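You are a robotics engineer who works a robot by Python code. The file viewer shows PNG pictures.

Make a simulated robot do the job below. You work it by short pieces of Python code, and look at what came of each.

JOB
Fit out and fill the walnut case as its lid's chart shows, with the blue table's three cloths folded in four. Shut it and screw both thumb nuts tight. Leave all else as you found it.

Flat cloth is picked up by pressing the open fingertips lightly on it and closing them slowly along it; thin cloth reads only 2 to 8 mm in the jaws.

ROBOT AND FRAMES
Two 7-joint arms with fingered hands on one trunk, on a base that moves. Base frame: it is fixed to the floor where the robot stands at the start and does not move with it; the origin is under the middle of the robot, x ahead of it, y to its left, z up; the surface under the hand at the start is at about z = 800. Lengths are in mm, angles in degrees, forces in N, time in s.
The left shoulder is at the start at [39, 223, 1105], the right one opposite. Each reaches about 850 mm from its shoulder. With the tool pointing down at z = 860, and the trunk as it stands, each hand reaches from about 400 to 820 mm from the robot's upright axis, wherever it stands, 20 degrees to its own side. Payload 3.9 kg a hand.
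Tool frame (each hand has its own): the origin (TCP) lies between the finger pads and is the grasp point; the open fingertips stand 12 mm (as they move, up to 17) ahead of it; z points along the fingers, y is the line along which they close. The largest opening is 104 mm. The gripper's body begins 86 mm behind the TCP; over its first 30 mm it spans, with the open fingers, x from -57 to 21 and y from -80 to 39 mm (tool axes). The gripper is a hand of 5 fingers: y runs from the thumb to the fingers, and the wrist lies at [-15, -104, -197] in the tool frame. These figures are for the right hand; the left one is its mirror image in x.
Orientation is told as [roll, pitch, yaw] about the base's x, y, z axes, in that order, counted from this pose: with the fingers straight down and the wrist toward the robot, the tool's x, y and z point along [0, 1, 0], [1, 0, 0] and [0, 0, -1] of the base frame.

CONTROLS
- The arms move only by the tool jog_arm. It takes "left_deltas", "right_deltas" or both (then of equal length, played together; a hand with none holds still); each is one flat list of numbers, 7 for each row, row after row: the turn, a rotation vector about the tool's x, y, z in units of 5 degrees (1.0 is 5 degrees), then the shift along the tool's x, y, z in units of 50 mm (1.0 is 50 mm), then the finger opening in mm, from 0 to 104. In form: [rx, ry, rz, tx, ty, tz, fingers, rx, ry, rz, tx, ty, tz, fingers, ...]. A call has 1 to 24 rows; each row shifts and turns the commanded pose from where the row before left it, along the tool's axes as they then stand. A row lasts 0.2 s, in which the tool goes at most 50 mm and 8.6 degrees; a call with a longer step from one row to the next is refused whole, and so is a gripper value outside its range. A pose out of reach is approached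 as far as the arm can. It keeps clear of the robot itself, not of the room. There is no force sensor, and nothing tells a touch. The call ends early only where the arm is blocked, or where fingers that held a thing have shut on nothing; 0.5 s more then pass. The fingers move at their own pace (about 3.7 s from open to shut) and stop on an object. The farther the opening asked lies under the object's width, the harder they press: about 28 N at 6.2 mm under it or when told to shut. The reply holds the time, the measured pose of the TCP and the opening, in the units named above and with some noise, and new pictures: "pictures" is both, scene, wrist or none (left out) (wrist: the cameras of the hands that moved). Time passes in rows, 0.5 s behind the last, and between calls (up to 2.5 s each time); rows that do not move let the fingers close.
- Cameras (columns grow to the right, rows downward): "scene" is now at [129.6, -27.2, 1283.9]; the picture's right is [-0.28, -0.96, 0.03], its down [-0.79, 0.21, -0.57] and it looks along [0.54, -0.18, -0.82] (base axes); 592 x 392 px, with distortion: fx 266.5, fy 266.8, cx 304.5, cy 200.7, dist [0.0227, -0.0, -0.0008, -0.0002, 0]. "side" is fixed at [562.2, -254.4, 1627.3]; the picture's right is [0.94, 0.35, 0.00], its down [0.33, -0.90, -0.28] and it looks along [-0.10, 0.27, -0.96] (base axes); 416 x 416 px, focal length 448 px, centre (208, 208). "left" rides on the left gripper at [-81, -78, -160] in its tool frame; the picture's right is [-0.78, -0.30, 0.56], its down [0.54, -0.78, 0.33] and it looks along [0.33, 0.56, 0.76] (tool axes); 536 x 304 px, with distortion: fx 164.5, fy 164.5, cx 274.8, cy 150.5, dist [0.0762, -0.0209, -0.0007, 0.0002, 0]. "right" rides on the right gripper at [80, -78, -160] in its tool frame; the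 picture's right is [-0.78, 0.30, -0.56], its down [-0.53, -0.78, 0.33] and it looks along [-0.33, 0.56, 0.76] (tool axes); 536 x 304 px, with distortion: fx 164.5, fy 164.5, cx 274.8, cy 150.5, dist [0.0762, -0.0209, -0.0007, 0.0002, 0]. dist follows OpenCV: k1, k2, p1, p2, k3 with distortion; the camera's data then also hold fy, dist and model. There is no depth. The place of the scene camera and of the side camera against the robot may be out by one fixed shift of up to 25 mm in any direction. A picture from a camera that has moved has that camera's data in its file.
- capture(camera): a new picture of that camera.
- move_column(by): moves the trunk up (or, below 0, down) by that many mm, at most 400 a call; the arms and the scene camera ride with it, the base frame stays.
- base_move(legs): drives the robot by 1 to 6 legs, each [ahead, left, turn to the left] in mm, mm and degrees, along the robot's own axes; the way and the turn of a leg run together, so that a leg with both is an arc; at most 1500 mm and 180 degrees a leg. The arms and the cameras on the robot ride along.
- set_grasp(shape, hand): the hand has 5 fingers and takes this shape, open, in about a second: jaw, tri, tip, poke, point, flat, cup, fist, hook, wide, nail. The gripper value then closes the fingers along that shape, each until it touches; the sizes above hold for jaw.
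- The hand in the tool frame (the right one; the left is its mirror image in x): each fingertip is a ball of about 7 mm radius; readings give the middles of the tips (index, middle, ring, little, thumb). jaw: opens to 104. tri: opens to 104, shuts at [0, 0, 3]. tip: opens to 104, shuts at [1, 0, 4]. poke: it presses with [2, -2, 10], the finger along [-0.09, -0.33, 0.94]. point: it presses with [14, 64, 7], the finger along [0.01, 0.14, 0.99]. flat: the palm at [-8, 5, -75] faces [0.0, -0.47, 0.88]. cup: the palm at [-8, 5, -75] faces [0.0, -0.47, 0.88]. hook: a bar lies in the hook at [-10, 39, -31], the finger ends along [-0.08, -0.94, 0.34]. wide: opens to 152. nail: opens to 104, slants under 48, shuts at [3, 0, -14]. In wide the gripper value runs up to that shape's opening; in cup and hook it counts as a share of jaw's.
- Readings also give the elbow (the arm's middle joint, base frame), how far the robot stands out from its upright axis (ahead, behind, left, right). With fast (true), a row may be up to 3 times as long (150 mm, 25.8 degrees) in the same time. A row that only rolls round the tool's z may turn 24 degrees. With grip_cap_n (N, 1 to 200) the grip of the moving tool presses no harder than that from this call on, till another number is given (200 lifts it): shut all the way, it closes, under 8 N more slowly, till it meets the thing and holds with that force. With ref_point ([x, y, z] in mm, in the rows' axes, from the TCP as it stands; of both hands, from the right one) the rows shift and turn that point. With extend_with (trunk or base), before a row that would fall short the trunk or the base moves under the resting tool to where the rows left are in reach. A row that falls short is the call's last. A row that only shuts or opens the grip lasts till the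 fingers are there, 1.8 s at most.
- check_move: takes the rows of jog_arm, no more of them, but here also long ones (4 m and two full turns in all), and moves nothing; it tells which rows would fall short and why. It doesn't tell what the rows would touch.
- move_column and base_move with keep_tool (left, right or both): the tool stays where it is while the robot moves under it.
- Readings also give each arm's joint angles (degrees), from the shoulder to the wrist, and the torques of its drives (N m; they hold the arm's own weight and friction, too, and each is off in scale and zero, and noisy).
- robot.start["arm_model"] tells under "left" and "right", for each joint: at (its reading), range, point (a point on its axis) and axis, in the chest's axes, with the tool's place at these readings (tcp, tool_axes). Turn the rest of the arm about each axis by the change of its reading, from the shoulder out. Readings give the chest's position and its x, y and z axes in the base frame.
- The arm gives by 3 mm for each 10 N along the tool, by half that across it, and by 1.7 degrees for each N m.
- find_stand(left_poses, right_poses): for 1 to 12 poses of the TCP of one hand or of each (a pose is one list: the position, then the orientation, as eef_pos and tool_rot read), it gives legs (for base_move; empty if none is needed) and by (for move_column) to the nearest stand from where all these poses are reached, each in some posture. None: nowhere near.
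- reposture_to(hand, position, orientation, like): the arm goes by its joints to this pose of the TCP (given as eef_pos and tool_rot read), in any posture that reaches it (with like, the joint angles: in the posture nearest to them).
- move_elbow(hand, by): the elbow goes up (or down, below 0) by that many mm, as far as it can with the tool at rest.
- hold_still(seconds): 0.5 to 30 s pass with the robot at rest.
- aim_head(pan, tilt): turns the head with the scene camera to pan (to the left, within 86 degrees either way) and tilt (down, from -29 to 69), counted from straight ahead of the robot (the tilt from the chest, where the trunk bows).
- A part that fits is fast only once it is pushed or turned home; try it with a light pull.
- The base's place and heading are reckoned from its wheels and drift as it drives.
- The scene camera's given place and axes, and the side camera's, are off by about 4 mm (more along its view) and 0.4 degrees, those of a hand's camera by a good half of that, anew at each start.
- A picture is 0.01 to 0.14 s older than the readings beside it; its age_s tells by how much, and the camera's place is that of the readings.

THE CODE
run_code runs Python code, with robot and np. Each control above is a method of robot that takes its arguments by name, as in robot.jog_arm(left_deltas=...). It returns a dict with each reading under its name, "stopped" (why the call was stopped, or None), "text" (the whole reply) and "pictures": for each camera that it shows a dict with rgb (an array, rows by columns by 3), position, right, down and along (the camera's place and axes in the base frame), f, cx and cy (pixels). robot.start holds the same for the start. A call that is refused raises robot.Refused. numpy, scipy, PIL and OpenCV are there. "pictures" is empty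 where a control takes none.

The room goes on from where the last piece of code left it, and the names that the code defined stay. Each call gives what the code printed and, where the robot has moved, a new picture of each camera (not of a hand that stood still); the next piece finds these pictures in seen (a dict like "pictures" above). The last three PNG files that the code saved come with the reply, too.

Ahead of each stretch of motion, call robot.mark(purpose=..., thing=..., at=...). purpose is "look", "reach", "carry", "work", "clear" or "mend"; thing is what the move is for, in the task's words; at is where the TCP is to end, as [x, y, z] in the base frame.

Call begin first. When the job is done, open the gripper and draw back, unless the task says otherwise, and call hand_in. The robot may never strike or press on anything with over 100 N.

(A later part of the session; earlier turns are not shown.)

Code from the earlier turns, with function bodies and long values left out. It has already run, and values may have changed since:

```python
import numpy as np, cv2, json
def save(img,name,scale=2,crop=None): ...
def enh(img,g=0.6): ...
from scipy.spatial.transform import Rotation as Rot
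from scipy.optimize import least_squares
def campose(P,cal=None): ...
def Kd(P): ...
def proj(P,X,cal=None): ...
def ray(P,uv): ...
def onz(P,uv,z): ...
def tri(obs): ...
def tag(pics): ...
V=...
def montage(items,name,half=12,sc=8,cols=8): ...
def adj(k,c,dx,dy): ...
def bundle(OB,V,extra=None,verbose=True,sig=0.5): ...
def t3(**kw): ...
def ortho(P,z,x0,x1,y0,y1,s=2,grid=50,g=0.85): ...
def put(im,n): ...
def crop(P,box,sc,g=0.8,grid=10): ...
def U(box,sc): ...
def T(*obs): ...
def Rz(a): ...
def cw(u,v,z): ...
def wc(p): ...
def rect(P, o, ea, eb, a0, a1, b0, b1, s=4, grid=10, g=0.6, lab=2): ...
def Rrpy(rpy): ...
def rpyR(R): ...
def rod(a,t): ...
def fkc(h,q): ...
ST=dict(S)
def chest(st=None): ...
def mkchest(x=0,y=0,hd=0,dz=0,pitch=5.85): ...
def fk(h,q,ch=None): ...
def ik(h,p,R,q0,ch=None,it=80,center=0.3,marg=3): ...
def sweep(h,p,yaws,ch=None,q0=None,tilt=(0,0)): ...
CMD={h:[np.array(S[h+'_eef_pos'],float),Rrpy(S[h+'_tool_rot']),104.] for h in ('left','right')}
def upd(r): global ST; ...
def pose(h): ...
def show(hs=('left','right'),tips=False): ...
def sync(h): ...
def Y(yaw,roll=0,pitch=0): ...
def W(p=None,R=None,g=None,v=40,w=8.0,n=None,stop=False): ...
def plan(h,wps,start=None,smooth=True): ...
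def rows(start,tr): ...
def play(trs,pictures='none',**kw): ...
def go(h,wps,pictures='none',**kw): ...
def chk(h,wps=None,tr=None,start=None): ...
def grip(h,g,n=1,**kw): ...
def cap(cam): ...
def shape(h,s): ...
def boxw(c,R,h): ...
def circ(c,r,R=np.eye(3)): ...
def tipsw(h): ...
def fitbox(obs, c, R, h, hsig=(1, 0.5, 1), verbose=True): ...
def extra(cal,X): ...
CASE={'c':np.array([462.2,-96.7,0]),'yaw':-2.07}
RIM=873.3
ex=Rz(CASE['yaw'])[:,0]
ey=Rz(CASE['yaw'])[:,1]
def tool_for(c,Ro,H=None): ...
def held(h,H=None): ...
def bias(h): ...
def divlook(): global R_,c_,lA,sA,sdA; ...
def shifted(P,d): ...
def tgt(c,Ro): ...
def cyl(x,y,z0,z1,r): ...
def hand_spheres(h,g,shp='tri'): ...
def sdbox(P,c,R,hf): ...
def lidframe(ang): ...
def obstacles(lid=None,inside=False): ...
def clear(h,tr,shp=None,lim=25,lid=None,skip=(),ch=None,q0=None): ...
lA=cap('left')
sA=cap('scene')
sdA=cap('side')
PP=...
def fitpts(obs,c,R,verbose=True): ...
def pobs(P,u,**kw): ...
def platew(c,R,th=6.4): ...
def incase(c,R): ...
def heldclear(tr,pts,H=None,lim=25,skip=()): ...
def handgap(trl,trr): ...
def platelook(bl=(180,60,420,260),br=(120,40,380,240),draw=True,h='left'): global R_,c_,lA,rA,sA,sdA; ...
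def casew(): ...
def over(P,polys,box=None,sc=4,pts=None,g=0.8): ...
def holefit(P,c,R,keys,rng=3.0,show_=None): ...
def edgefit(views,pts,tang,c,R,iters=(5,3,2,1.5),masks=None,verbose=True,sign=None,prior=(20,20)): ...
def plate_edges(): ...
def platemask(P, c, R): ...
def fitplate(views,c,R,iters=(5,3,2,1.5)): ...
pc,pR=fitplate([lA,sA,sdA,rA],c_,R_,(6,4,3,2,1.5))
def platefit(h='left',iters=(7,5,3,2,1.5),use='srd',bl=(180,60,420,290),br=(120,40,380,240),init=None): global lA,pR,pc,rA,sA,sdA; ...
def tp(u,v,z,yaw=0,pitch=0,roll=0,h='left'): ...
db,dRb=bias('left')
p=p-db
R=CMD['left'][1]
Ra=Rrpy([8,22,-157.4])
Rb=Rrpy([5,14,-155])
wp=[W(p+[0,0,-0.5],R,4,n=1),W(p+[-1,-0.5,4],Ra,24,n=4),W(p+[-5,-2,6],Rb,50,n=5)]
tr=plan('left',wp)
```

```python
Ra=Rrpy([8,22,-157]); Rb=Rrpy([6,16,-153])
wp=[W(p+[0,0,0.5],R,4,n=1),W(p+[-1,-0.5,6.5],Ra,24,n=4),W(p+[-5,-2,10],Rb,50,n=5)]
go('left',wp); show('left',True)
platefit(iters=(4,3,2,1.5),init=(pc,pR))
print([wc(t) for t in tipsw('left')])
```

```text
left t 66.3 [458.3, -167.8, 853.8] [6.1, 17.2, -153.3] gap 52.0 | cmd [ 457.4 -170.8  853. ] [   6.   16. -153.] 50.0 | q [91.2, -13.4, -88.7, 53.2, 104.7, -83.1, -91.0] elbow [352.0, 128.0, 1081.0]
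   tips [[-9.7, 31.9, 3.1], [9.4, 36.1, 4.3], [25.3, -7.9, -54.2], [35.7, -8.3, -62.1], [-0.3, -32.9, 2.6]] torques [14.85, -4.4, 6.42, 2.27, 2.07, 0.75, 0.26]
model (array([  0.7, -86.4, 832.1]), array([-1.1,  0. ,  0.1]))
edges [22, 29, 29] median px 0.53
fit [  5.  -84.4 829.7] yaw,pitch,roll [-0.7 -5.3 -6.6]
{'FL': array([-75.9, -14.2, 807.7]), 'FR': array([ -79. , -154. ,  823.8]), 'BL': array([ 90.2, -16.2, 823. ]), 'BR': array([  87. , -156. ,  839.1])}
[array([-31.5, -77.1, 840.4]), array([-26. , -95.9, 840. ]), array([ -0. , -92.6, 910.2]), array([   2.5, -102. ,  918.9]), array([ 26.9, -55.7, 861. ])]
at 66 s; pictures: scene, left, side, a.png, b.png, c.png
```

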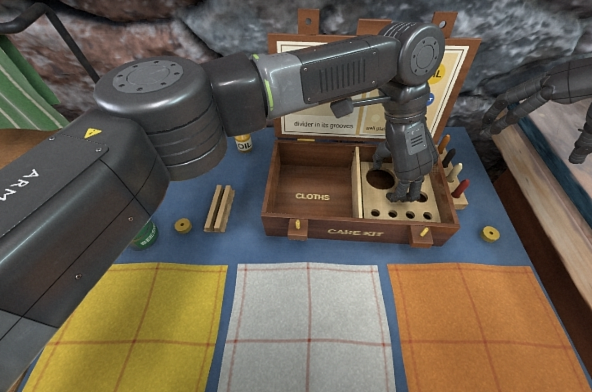

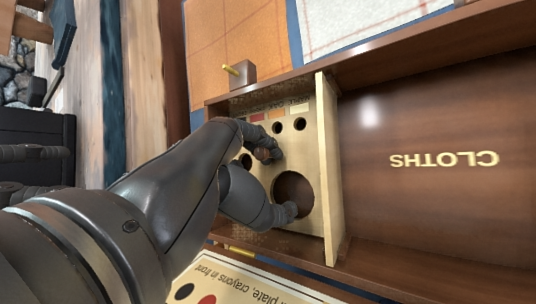

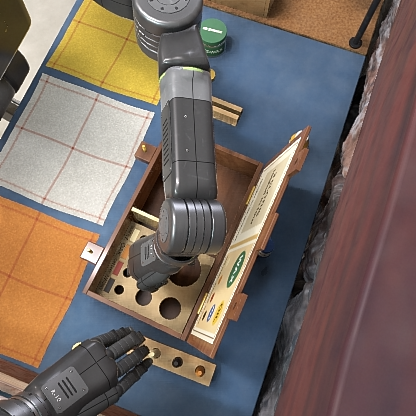

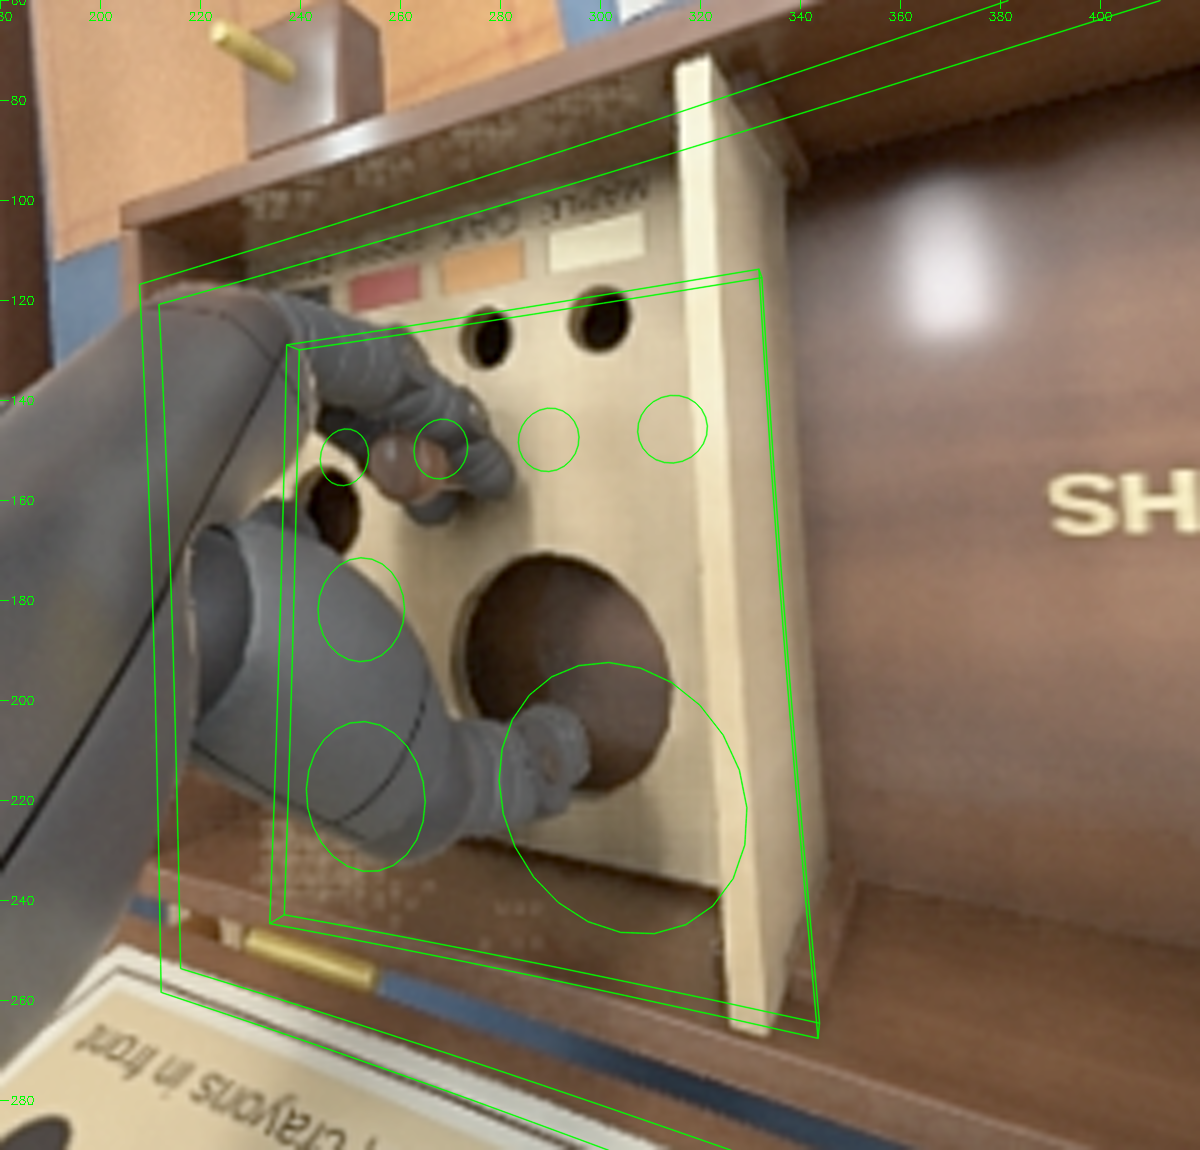

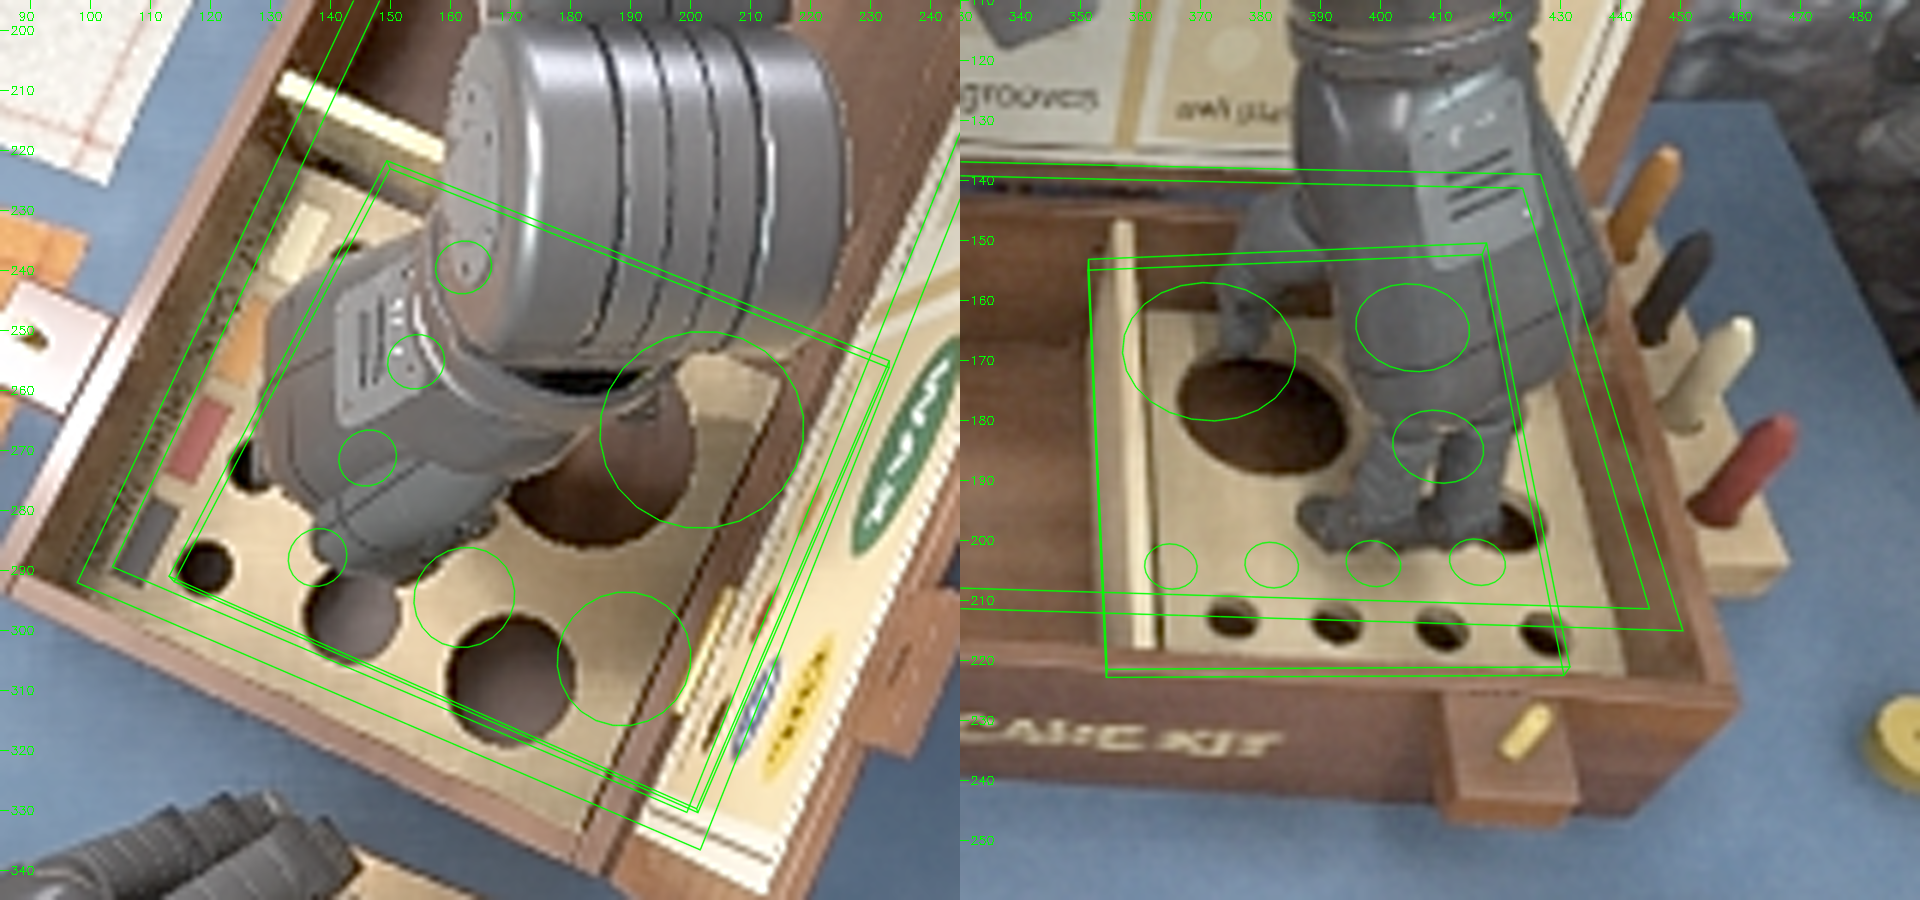

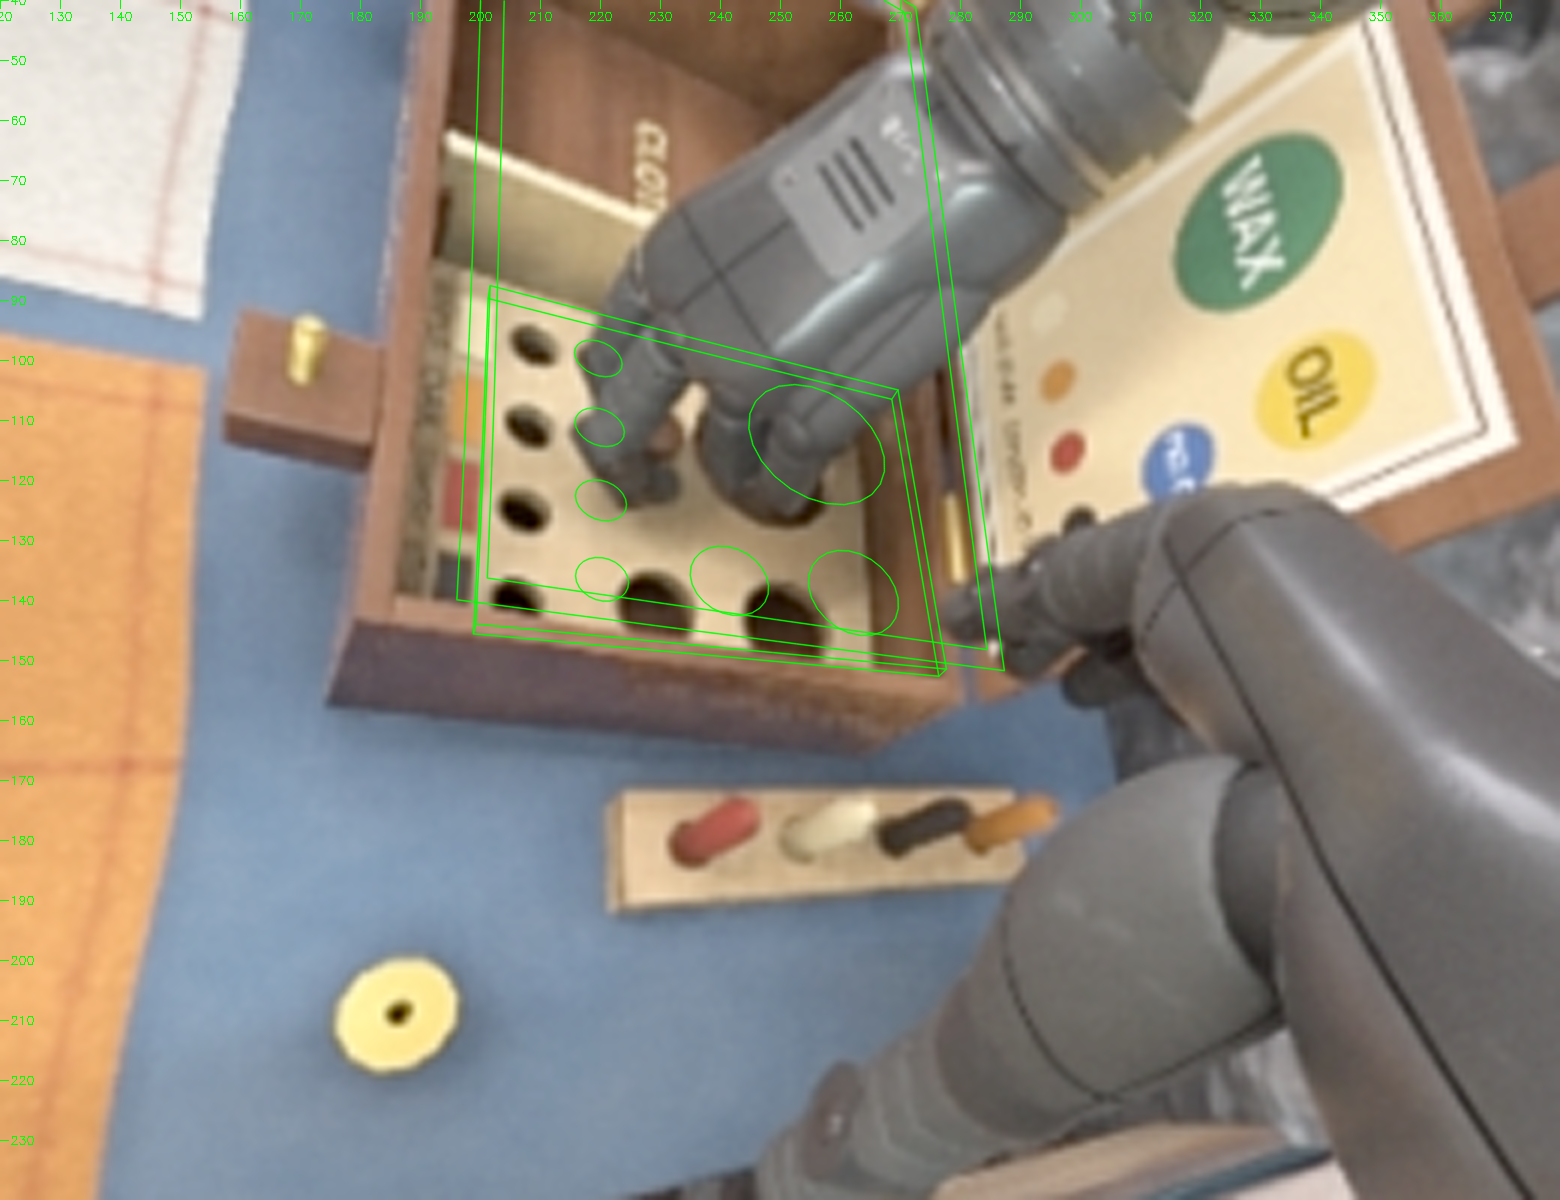

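```python
CASE0=dict(CASE)
obs=pobs(sA,U((330-160,110),6),cream=(1232,616),orange=(1337,620),red=(1443,627),black=(1548,632),wax=(1263,412))
obs+=pobs(sdA,U((85,195),6),black=(204,568),felt=(352,614),oil=(511,680))
obs+=pobs(rA,U((120,40),6),cream=(534,345),orange=(528,427),red=(524,512))
pc,pR=fitpts(obs,pc+[-26,-13,0],pR)
pc,pR=fitplate([sA,sdA,rA],pc,pR,(3,2,1.5)); print(pc,Rot.from_matrix(pR).as_euler('ZYX',degrees=True))
def case_edges():
    pts=[];tg=[]
    for s in (-1,1):
        for u in np.linspace(-86,86,24): pts.append([u,s*165,RIM]); tg.append([1,0,0])
        for u in np.linspace(-86,86,24): pts.append([u,s*165,800]); tg.append([1,0,0])
    for v in np.linspace(-160,160,50):
        if abs(abs(v)-100)>22: pts.append([-92,v,RIM]); tg.append([0,1,0]); pts.append([-92,v,800]); tg.append([0,1,0])
    for sv in (-1,1):
        for u in np.linspace(-120,-96,6):
            for s in (-1,1): pts.append([u,sv*100+s*15,RIM]); tg.append([1,0,0])
        for v in np.linspace(-12,12,6): pts.append([-124,sv*100+v,RIM]); tg.append([0,1,0])
    return np.array(pts,float),np.array(tg,float)
def fitcase(views,c=None,yaw=None,rgs=(4,3,2,1.5),verbose=True):
    """planar fit of the case's outline against the blue table"""
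    from scipy.ndimage import map_coordinates as mc
    pts,tang=case_edges(); x=np.array([*(CASE['c'] if c is None else c)[:2],CASE['yaw'] if yaw is None else yaw],float)
    labs=[cv2.GaussianBlur(cv2.cvtColor(P['rgb'],cv2.COLOR_RGB2LAB).astype(np.float32),(0,0),0.5) for P in views]
    Wd=lambda x,m:np.array([x[0],x[1],0])+m@Rz(x[2]).T
    for rg in rgs:
        M=[]
        for P,lab in zip(views,labs):
            Xw=Wd(x,pts); uv=proj(P,Xw); t=proj(P,Xw+tang@Rz(x[2]).T*.5)-uv; t/=np.linalg.norm(t,axis=1)[:,None]; n=np.stack([-t[:,1],t[:,0]],1)
            s=np.arange(-rg-1,rg+1.01,0.25); Q=uv[:,None]+s[None,:,None]*n[:,None]-0.5
            pb=mc(lab[...,2]+lab[...,1],[Q[...,1],Q[...,0]],order=1,mode='nearest')
            gr=np.abs(pb[:,4:]-pb[:,:-4]); ss=s[2:-2]; j=gr.argmax(1); H_,W_=lab.shape[:2]
            o,Rc=campose(P); cc=(Xw-o)@Rc
            ok=(gr.max(1)>6)&(pb.min(1)<246)&(pb.max(1)>258)&(pb.max(1)<295)&(j>0)&(j<len(ss)-1)&(uv[:,0]>3)&(uv[:,0]<W_-3)&(uv[:,1]>3)&(uv[:,1]<H_-3)&(cc[:,2]>20)
            M.append((P,pts[ok],uv[ok]+ss[j[ok]][:,None]*n[ok],n[ok]))
        so=least_squares(lambda y:np.concatenate([((proj(P,Wd(y,m))-q)*n).sum(1)/.4 for P,m,q,n in M if len(m)]+[(y-x)/30]),x,loss='cauchy',f_scale=1.2); x=so.x
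    if verbose: print('case',np.round(x,2).tolist(),[len(m[1]) for m in M],'px %.2f'%(np.median(np.abs(so.fun))*.4))
    return x
for vs in ([V['sd5']],[V['s9']],[V['s4']],[V['r0']],[V['l3']],[V['sd5'],V['s9']]): fitcase(vs)
yw=Rot.from_matrix(pR).as_euler('ZYX',degrees=True)[0]; cc=pc-Rz(yw)@np.array([0,-86,0])
for vs in ([sdA],[sA],[rA],[sdA,sA]): x=fitcase(vs,cc,yw)
def setcase(x):
    global ex,ey
    CASE['c']=np.array([x[0],x[1],0]); CASE['yaw']=x[2]; ex=Rz(x[2])[:,0]; ey=Rz(x[2])[:,1]
setcase(x); print(incase(pc,pR))
p,R=pose('left')
for z in (0,10,20,29): print('knob',z,'tool',R.T@(pc+pR@np.array(PP['knob']+(z,))-p))
print(ST['left_fingertips'])
put(over(lA,platew(pc,pR)+casew(),(230,120,320,190),14,pts=tipsw('left'),g=0.55),'a.png')
put(np.hstack([over(sdA,casew(),(70,110,300,370),4,g=0.6),over(sA,casew(),(250,60,480,320),4)]),'b.png')
put(crop(sdA,(235,220,295,280),14,0.45),'c.png')
```

```text
res px [ 0.1 -0.6  0.1 -0.2 -0.2 -0.3  0.  -0.1  0.1  0.   0.1 -0.2  0.2 -0.2  0.1  0.1 -0.4  0.3 -0.3  0.1 -0.6  0.1]
edges [77, 76, 61] median px 0.26
[ 436.1 -195.9  833.4] [-4.1  1.6 -0. ]
case [461.23, -97.23, -2.53] [84] px 0.25
case [461.36, -95.55, -2.12] [59] px 0.20
case [461.48, -95.48, -2.22] [58] px 0.23
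case [462.2, -98.29, -2.81] [42] px 0.30
case [461.18, -94.91, -1.96] [28] px 0.21
case [461.43, -96.19, -2.24] [67, 59] px 0.22
case [443.23, -110.2, -4.02] [70] px 0.23
case [443.41, -107.37, -3.93] [59] px 0.24
case [444.88, -107.33, -3.9] [38] px 0.20
case [443.37, -108.3, -3.92] [59, 45] px 0.24
(array([ -1.3, -87.9, 833.4]), array([-0. ,  1.6, -0.2]))
knob 0 tool [ 0.9 44.7  7.3]
knob 10 tool [ 2.  41.5 -2.1]
knob 20 tool [  3.2  38.4 -11.5]
knob 29 tool [  4.2  35.5 -20. ]
[[-9.7, 31.9, 3.1], [9.4, 36.1, 4.3], [25.3, -7.9, -54.2], [35.7, -8.3, -62.1], [-0.3, -32.9, 2.6]]
at 66 s; pictures: a.png, b.png, c.png
```

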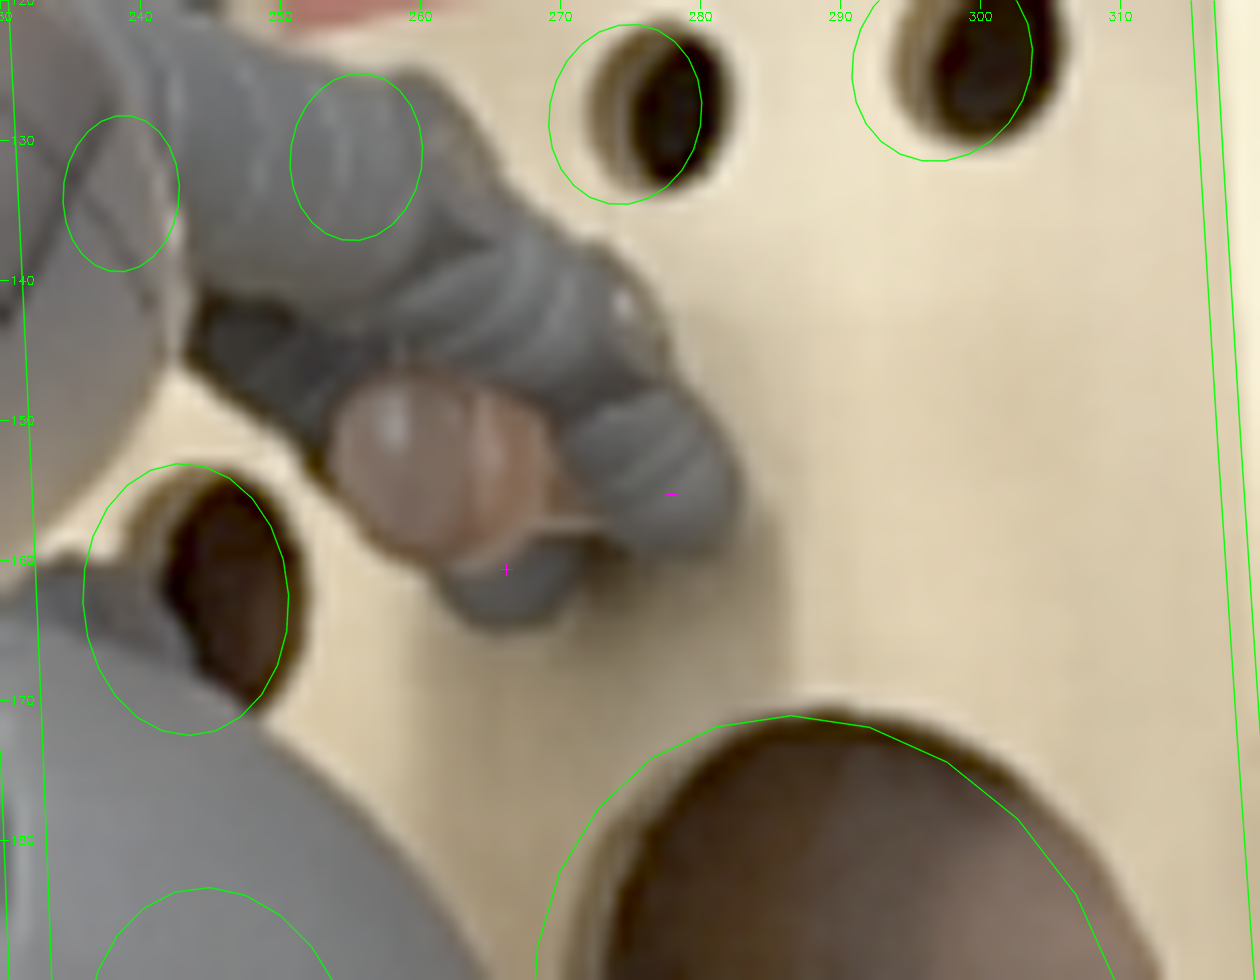

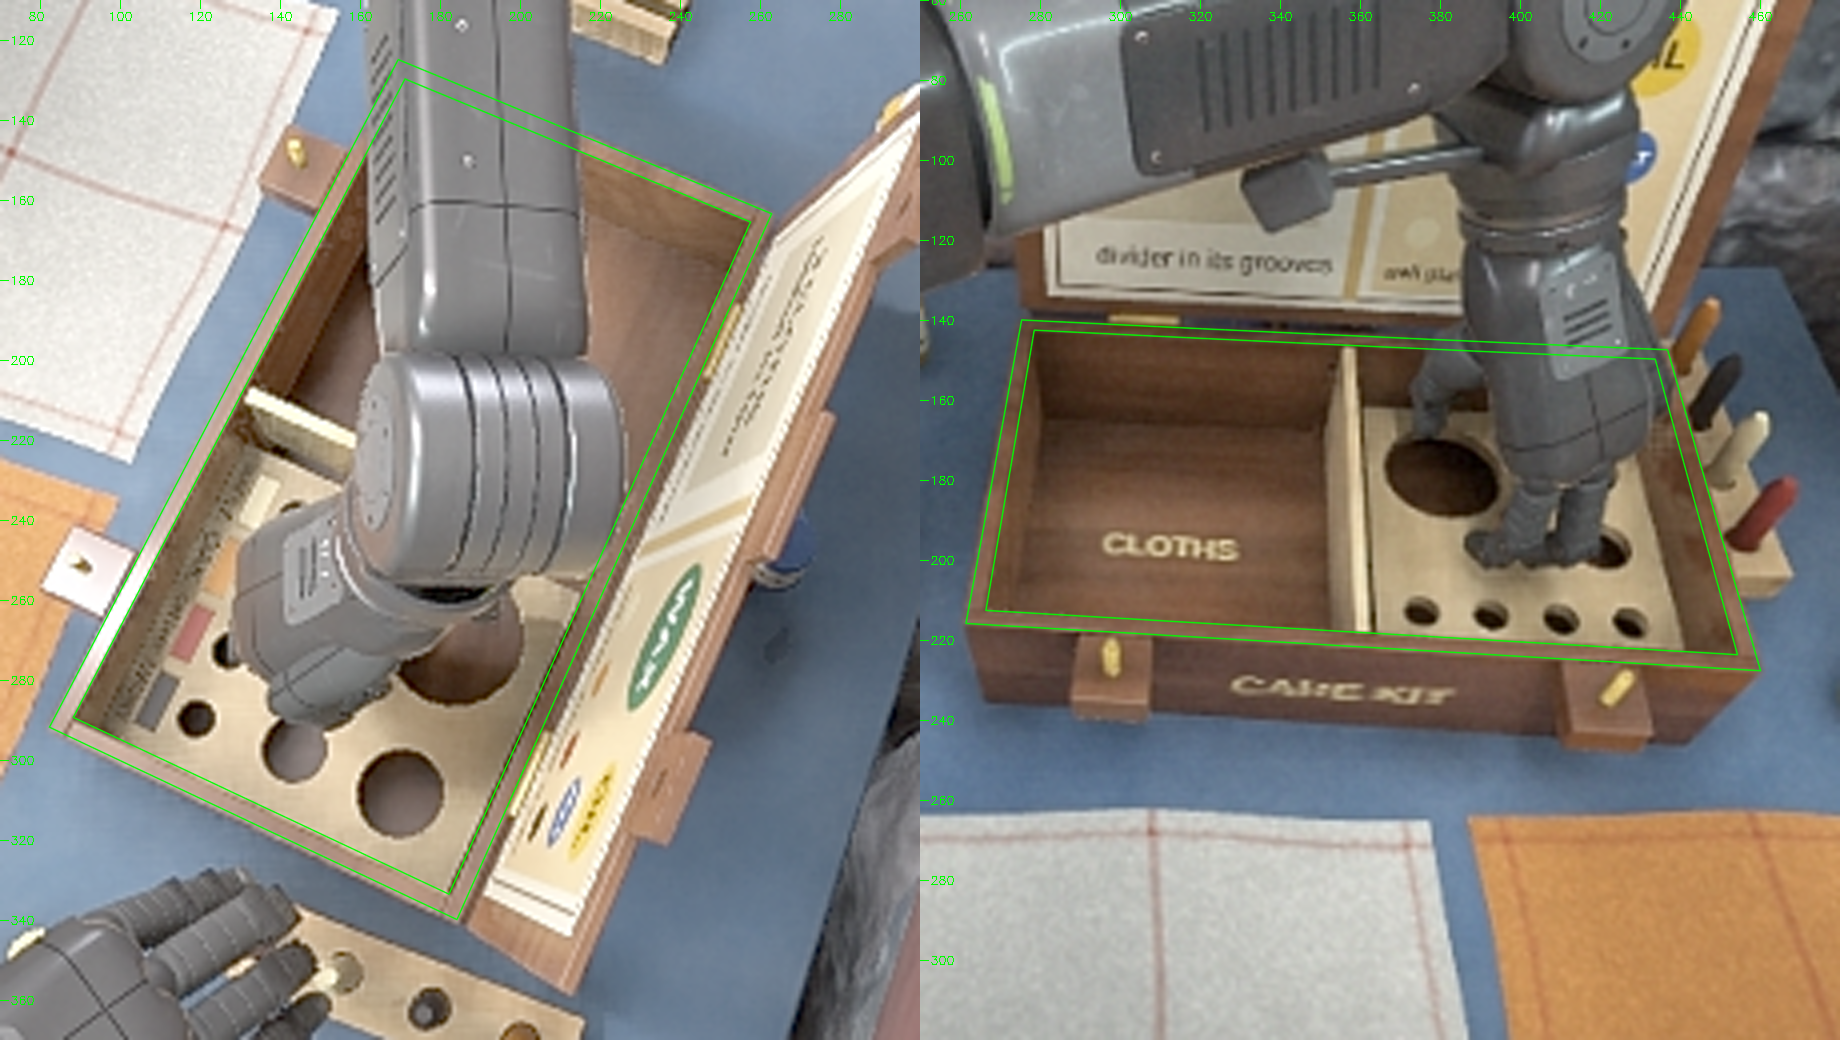

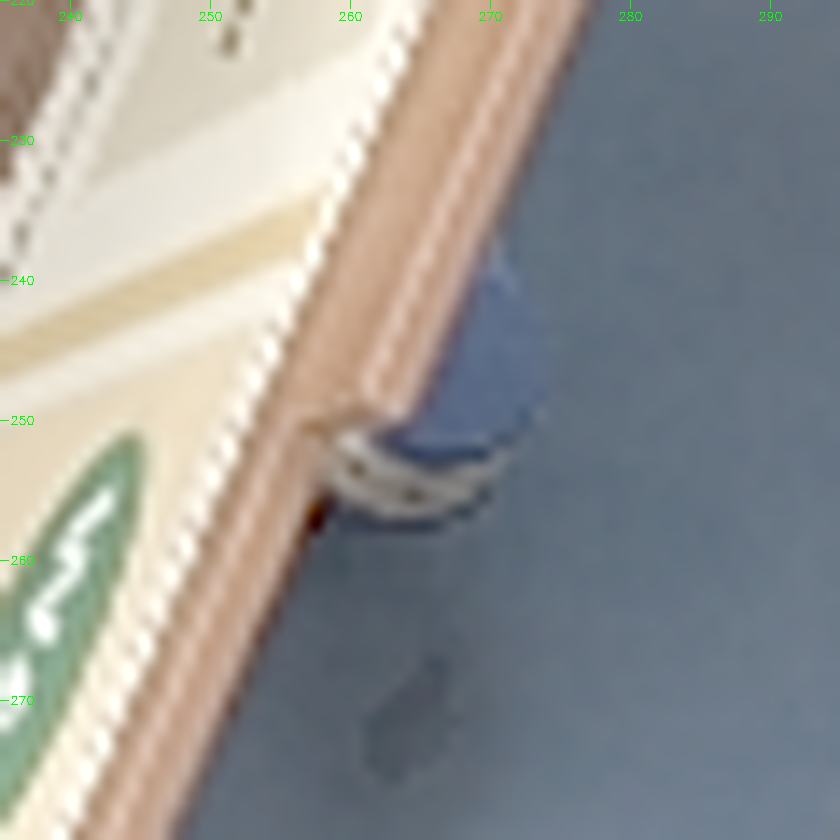

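```python
robot.mark(purpose="mend",thing="well plate",at=[425,-188,850])
p,R=pose('left'); Sw=p+R@np.array([0,40,3.5]); dbf=np.array([-1.5,0.3,1.0]); print(Sw)
tr=[]
N=14
for i in range(1,N+1):
    f=i/N; yaw=-153+70*f; g=max(30,50-5*i); d=6-2-8*f
    Ri=Rrpy([6*(1-f),16-6*f,yaw]); tr.append((Sw-dbf-Ri@np.array([0,g/2+9+d,3.5]),Ri,g))
clear('left',tr); print(chk('left',tr=tr)); handgap(tr,[CMD['right']])
print(np.round([np.linalg.norm(tr[0][0]-CMD['left'][0])],1))
play({'left':tr}); show('left',True)
lA=cap('left'); sdA=cap('side'); sA=cap('scene')
x=fitcase([sdA,sA])
put(over(lA,[],(220,110,340,220),10,pts=tipsw('left'),g=0.55),'a.png')
put(crop(sA,(340,130,470,250),9),'b.png')
```

```text
[ 425.2 -184.8  838.6]
ik err 0.0 margin 10 end q [ 91.  -0. -92.  81.  86. -60.  -2.] {'div': (14.4, 'thumb', 10)}
every row is in reach
left fingertips at the last pose, as now bent (base frame): [[417.0, -197.0, 837.0], [436.0, -199.0, 835.0], [448.0, -165.0, 901.0], [459.0, -164.0, 908.0], [419.0, -133.0, 848.0]]
hands (59, 'palm', 'finger', 3)
[5.2]
left t 69.7 [422.6, -163.8, 846.5] [0.1, 10.0, -83.1] gap 31.0 | cmd [ 424.4 -166.2  844.6] [  0.  10. -83.] 30 | q [92.2, 0.0, -93.9, 81.7, 87.6, -58.6, -1.4] elbow [366.0, 203.0, 1084.0]
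   tips [[-9.6, 20.8, 4.4], [10.0, 24.6, 4.4], [25.5, -7.4, -55.9], [35.7, -8.3, -62.1], [0.2, -23.0, 2.4]] torques [14.59, -1.96, 6.33, 0.44, 0.05, 1.75, 0.34]
case [443.48, -108.22, -3.95] [48, 50] px 0.25
at 70 s; pictures: scene, left, side, a.png, b.png
```

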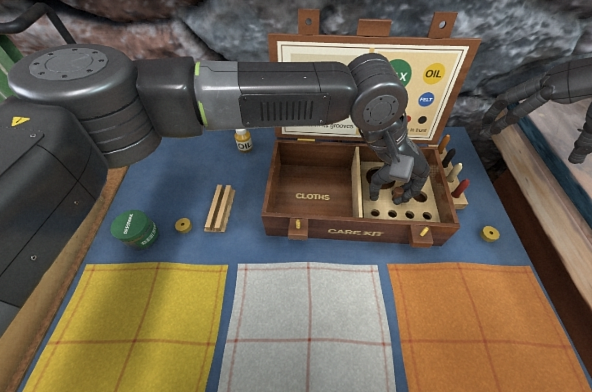

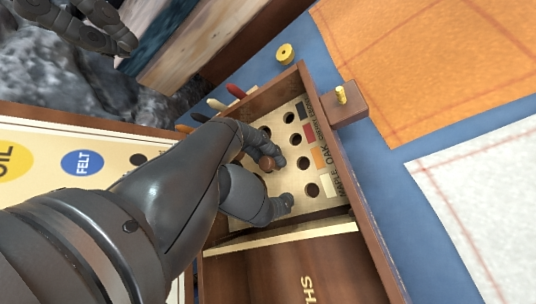

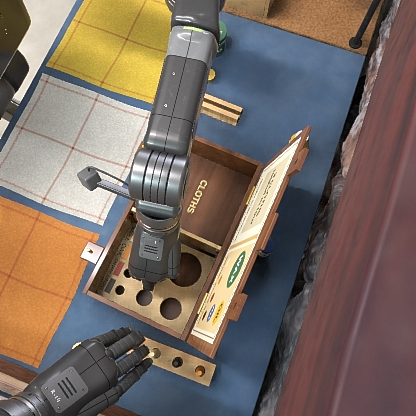

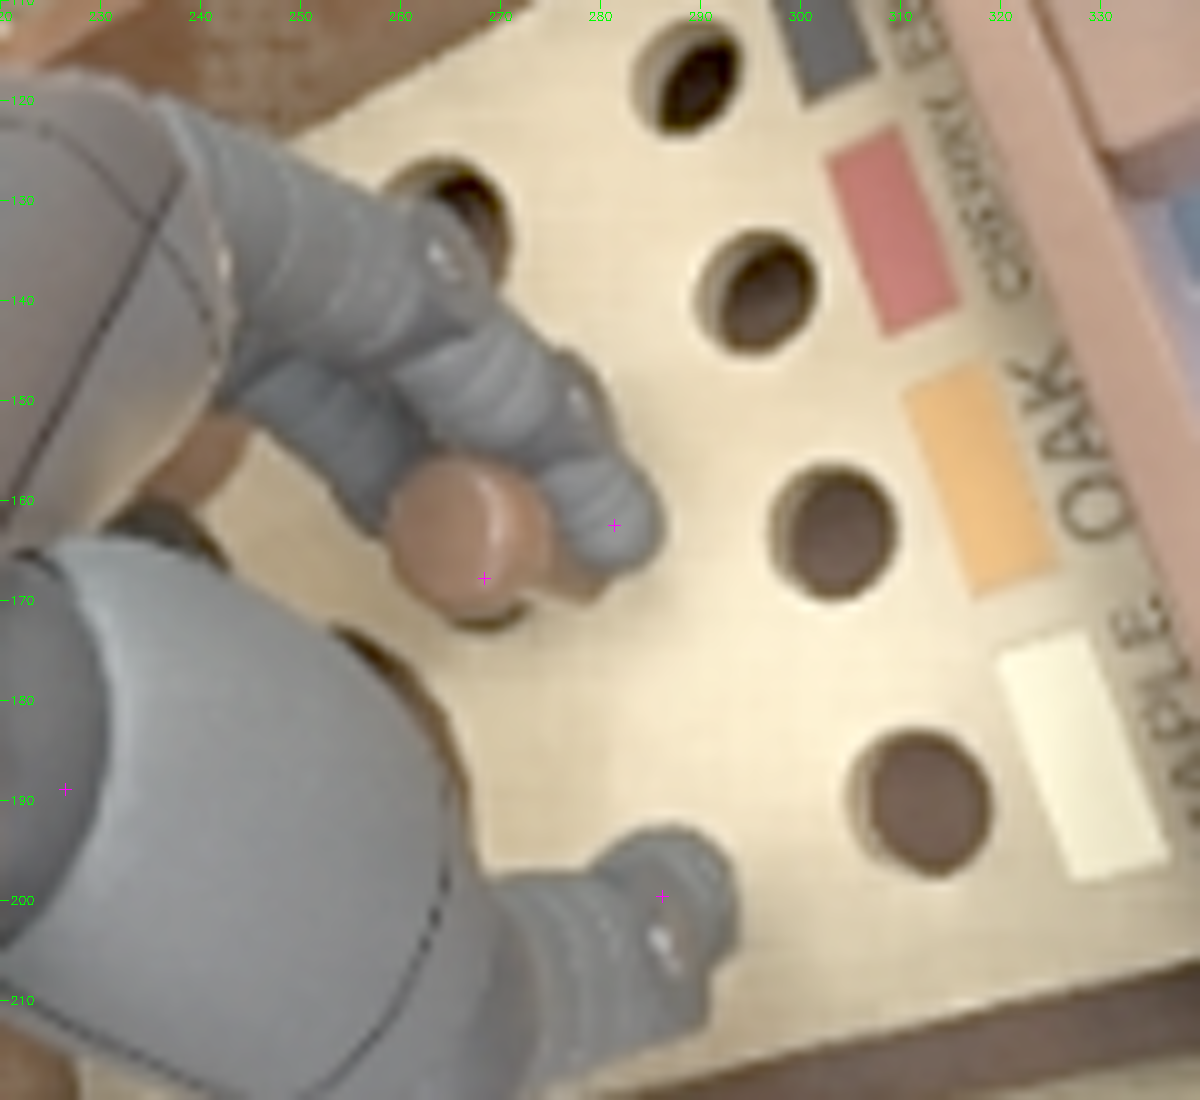

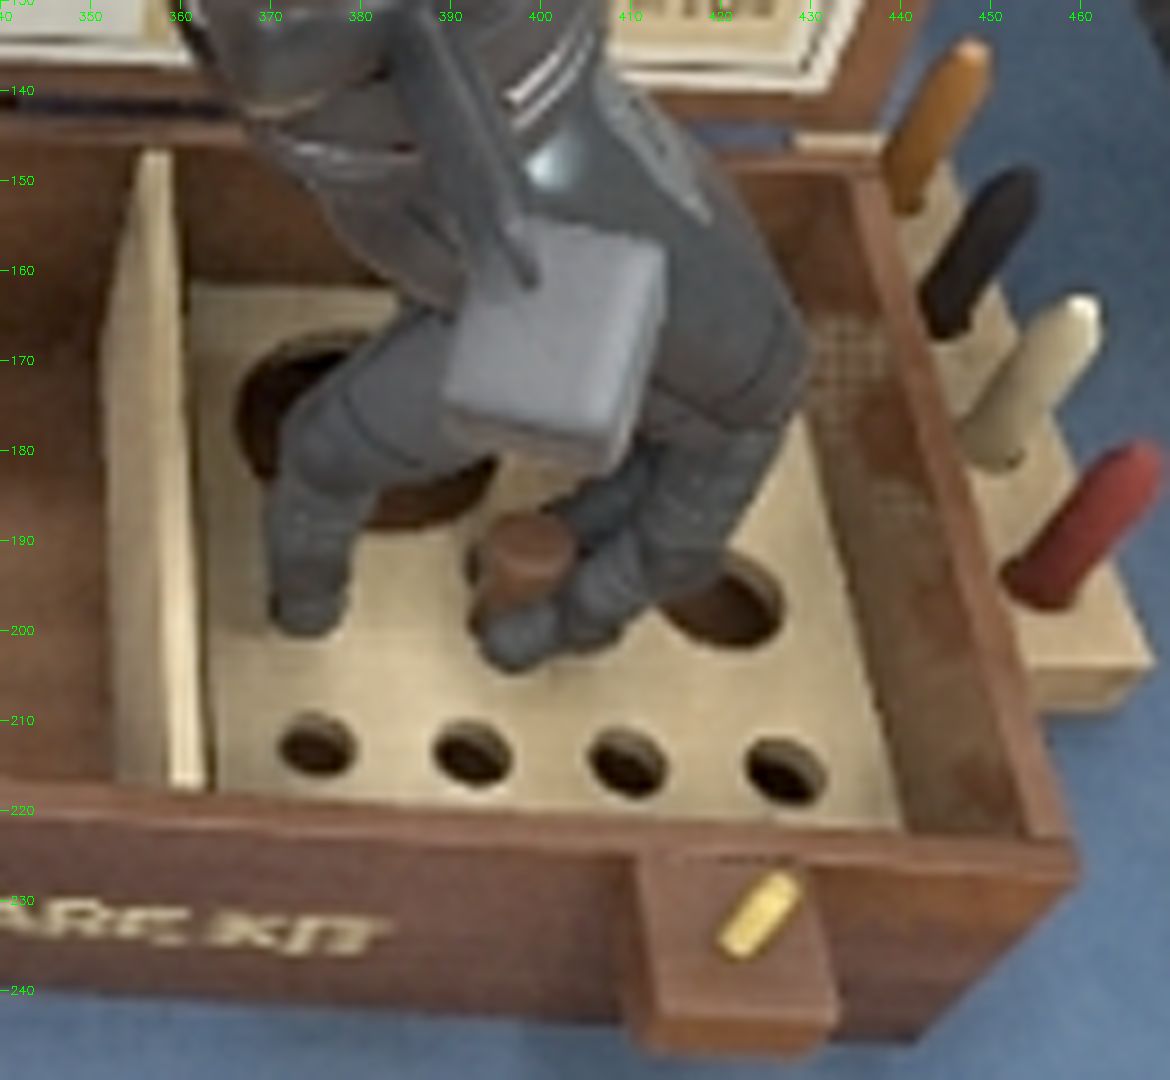

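```python
tr=[]; N=9
for i in range(1,N+1):
    f=i/N; yaw=-83+45*f; g=30; d=-4-9*f
    Ri=Rrpy([0,10-4*f,yaw]); tr.append((Sw-dbf+[0,0,1.5*f]-Ri@np.array([0,g/2+9+d,3.5]),Ri,g))
clear('left',tr); print(chk('left',tr=tr)); handgap(tr,[CMD['right']])
play({'left':tr}); show('left',True)
lA=cap('left'); sdA=cap('side'); sA=cap('scene')
x=fitcase([sdA,sA])
put(over(lA,[],(220,110,340,220),10,pts=tipsw('left'),g=0.55),'a.png')
put(crop(sA,(340,130,470,250),9),'b.png')
```

```text
ik err 0.0 margin 20 end q [ 88.  -3. -92.  91.  56. -72.  60.] {'div': (16.8, 'thumb', 0)}
every row is in reach
left fingertips at the last pose, as now bent (base frame): [[427.0, -198.0, 839.0], [442.0, -184.0, 838.0], [432.0, -157.0, 901.0], [438.0, -149.0, 907.0], [399.0, -164.0, 844.0]]
hands (80, 'palm', 'finger', 3)
left t 72.0 [419.2, -178.2, 846.6] [-0.2, 5.6, -38.0] gap 33.5 | cmd [ 418.4 -178.6  843.8] [  0.   6. -38.] 30 | q [91.1, -2.1, -93.9, 92.2, 57.5, -69.9, 62.5] elbow [365.0, 191.0, 1075.0]
   tips [[-5.5, 31.3, 4.1], [6.7, 17.1, 3.4], [25.5, -7.4, -55.9], [35.7, -8.3, -62.1], [0.2, -23.0, 2.4]] torques [12.69, -2.02, 5.05, 2.21, 0.47, 0.17, 0.0]
case [443.94, -110.1, -3.6] [57, 48] px 0.25
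at 72 s; pictures: scene, left, side, a.png, b.png
```

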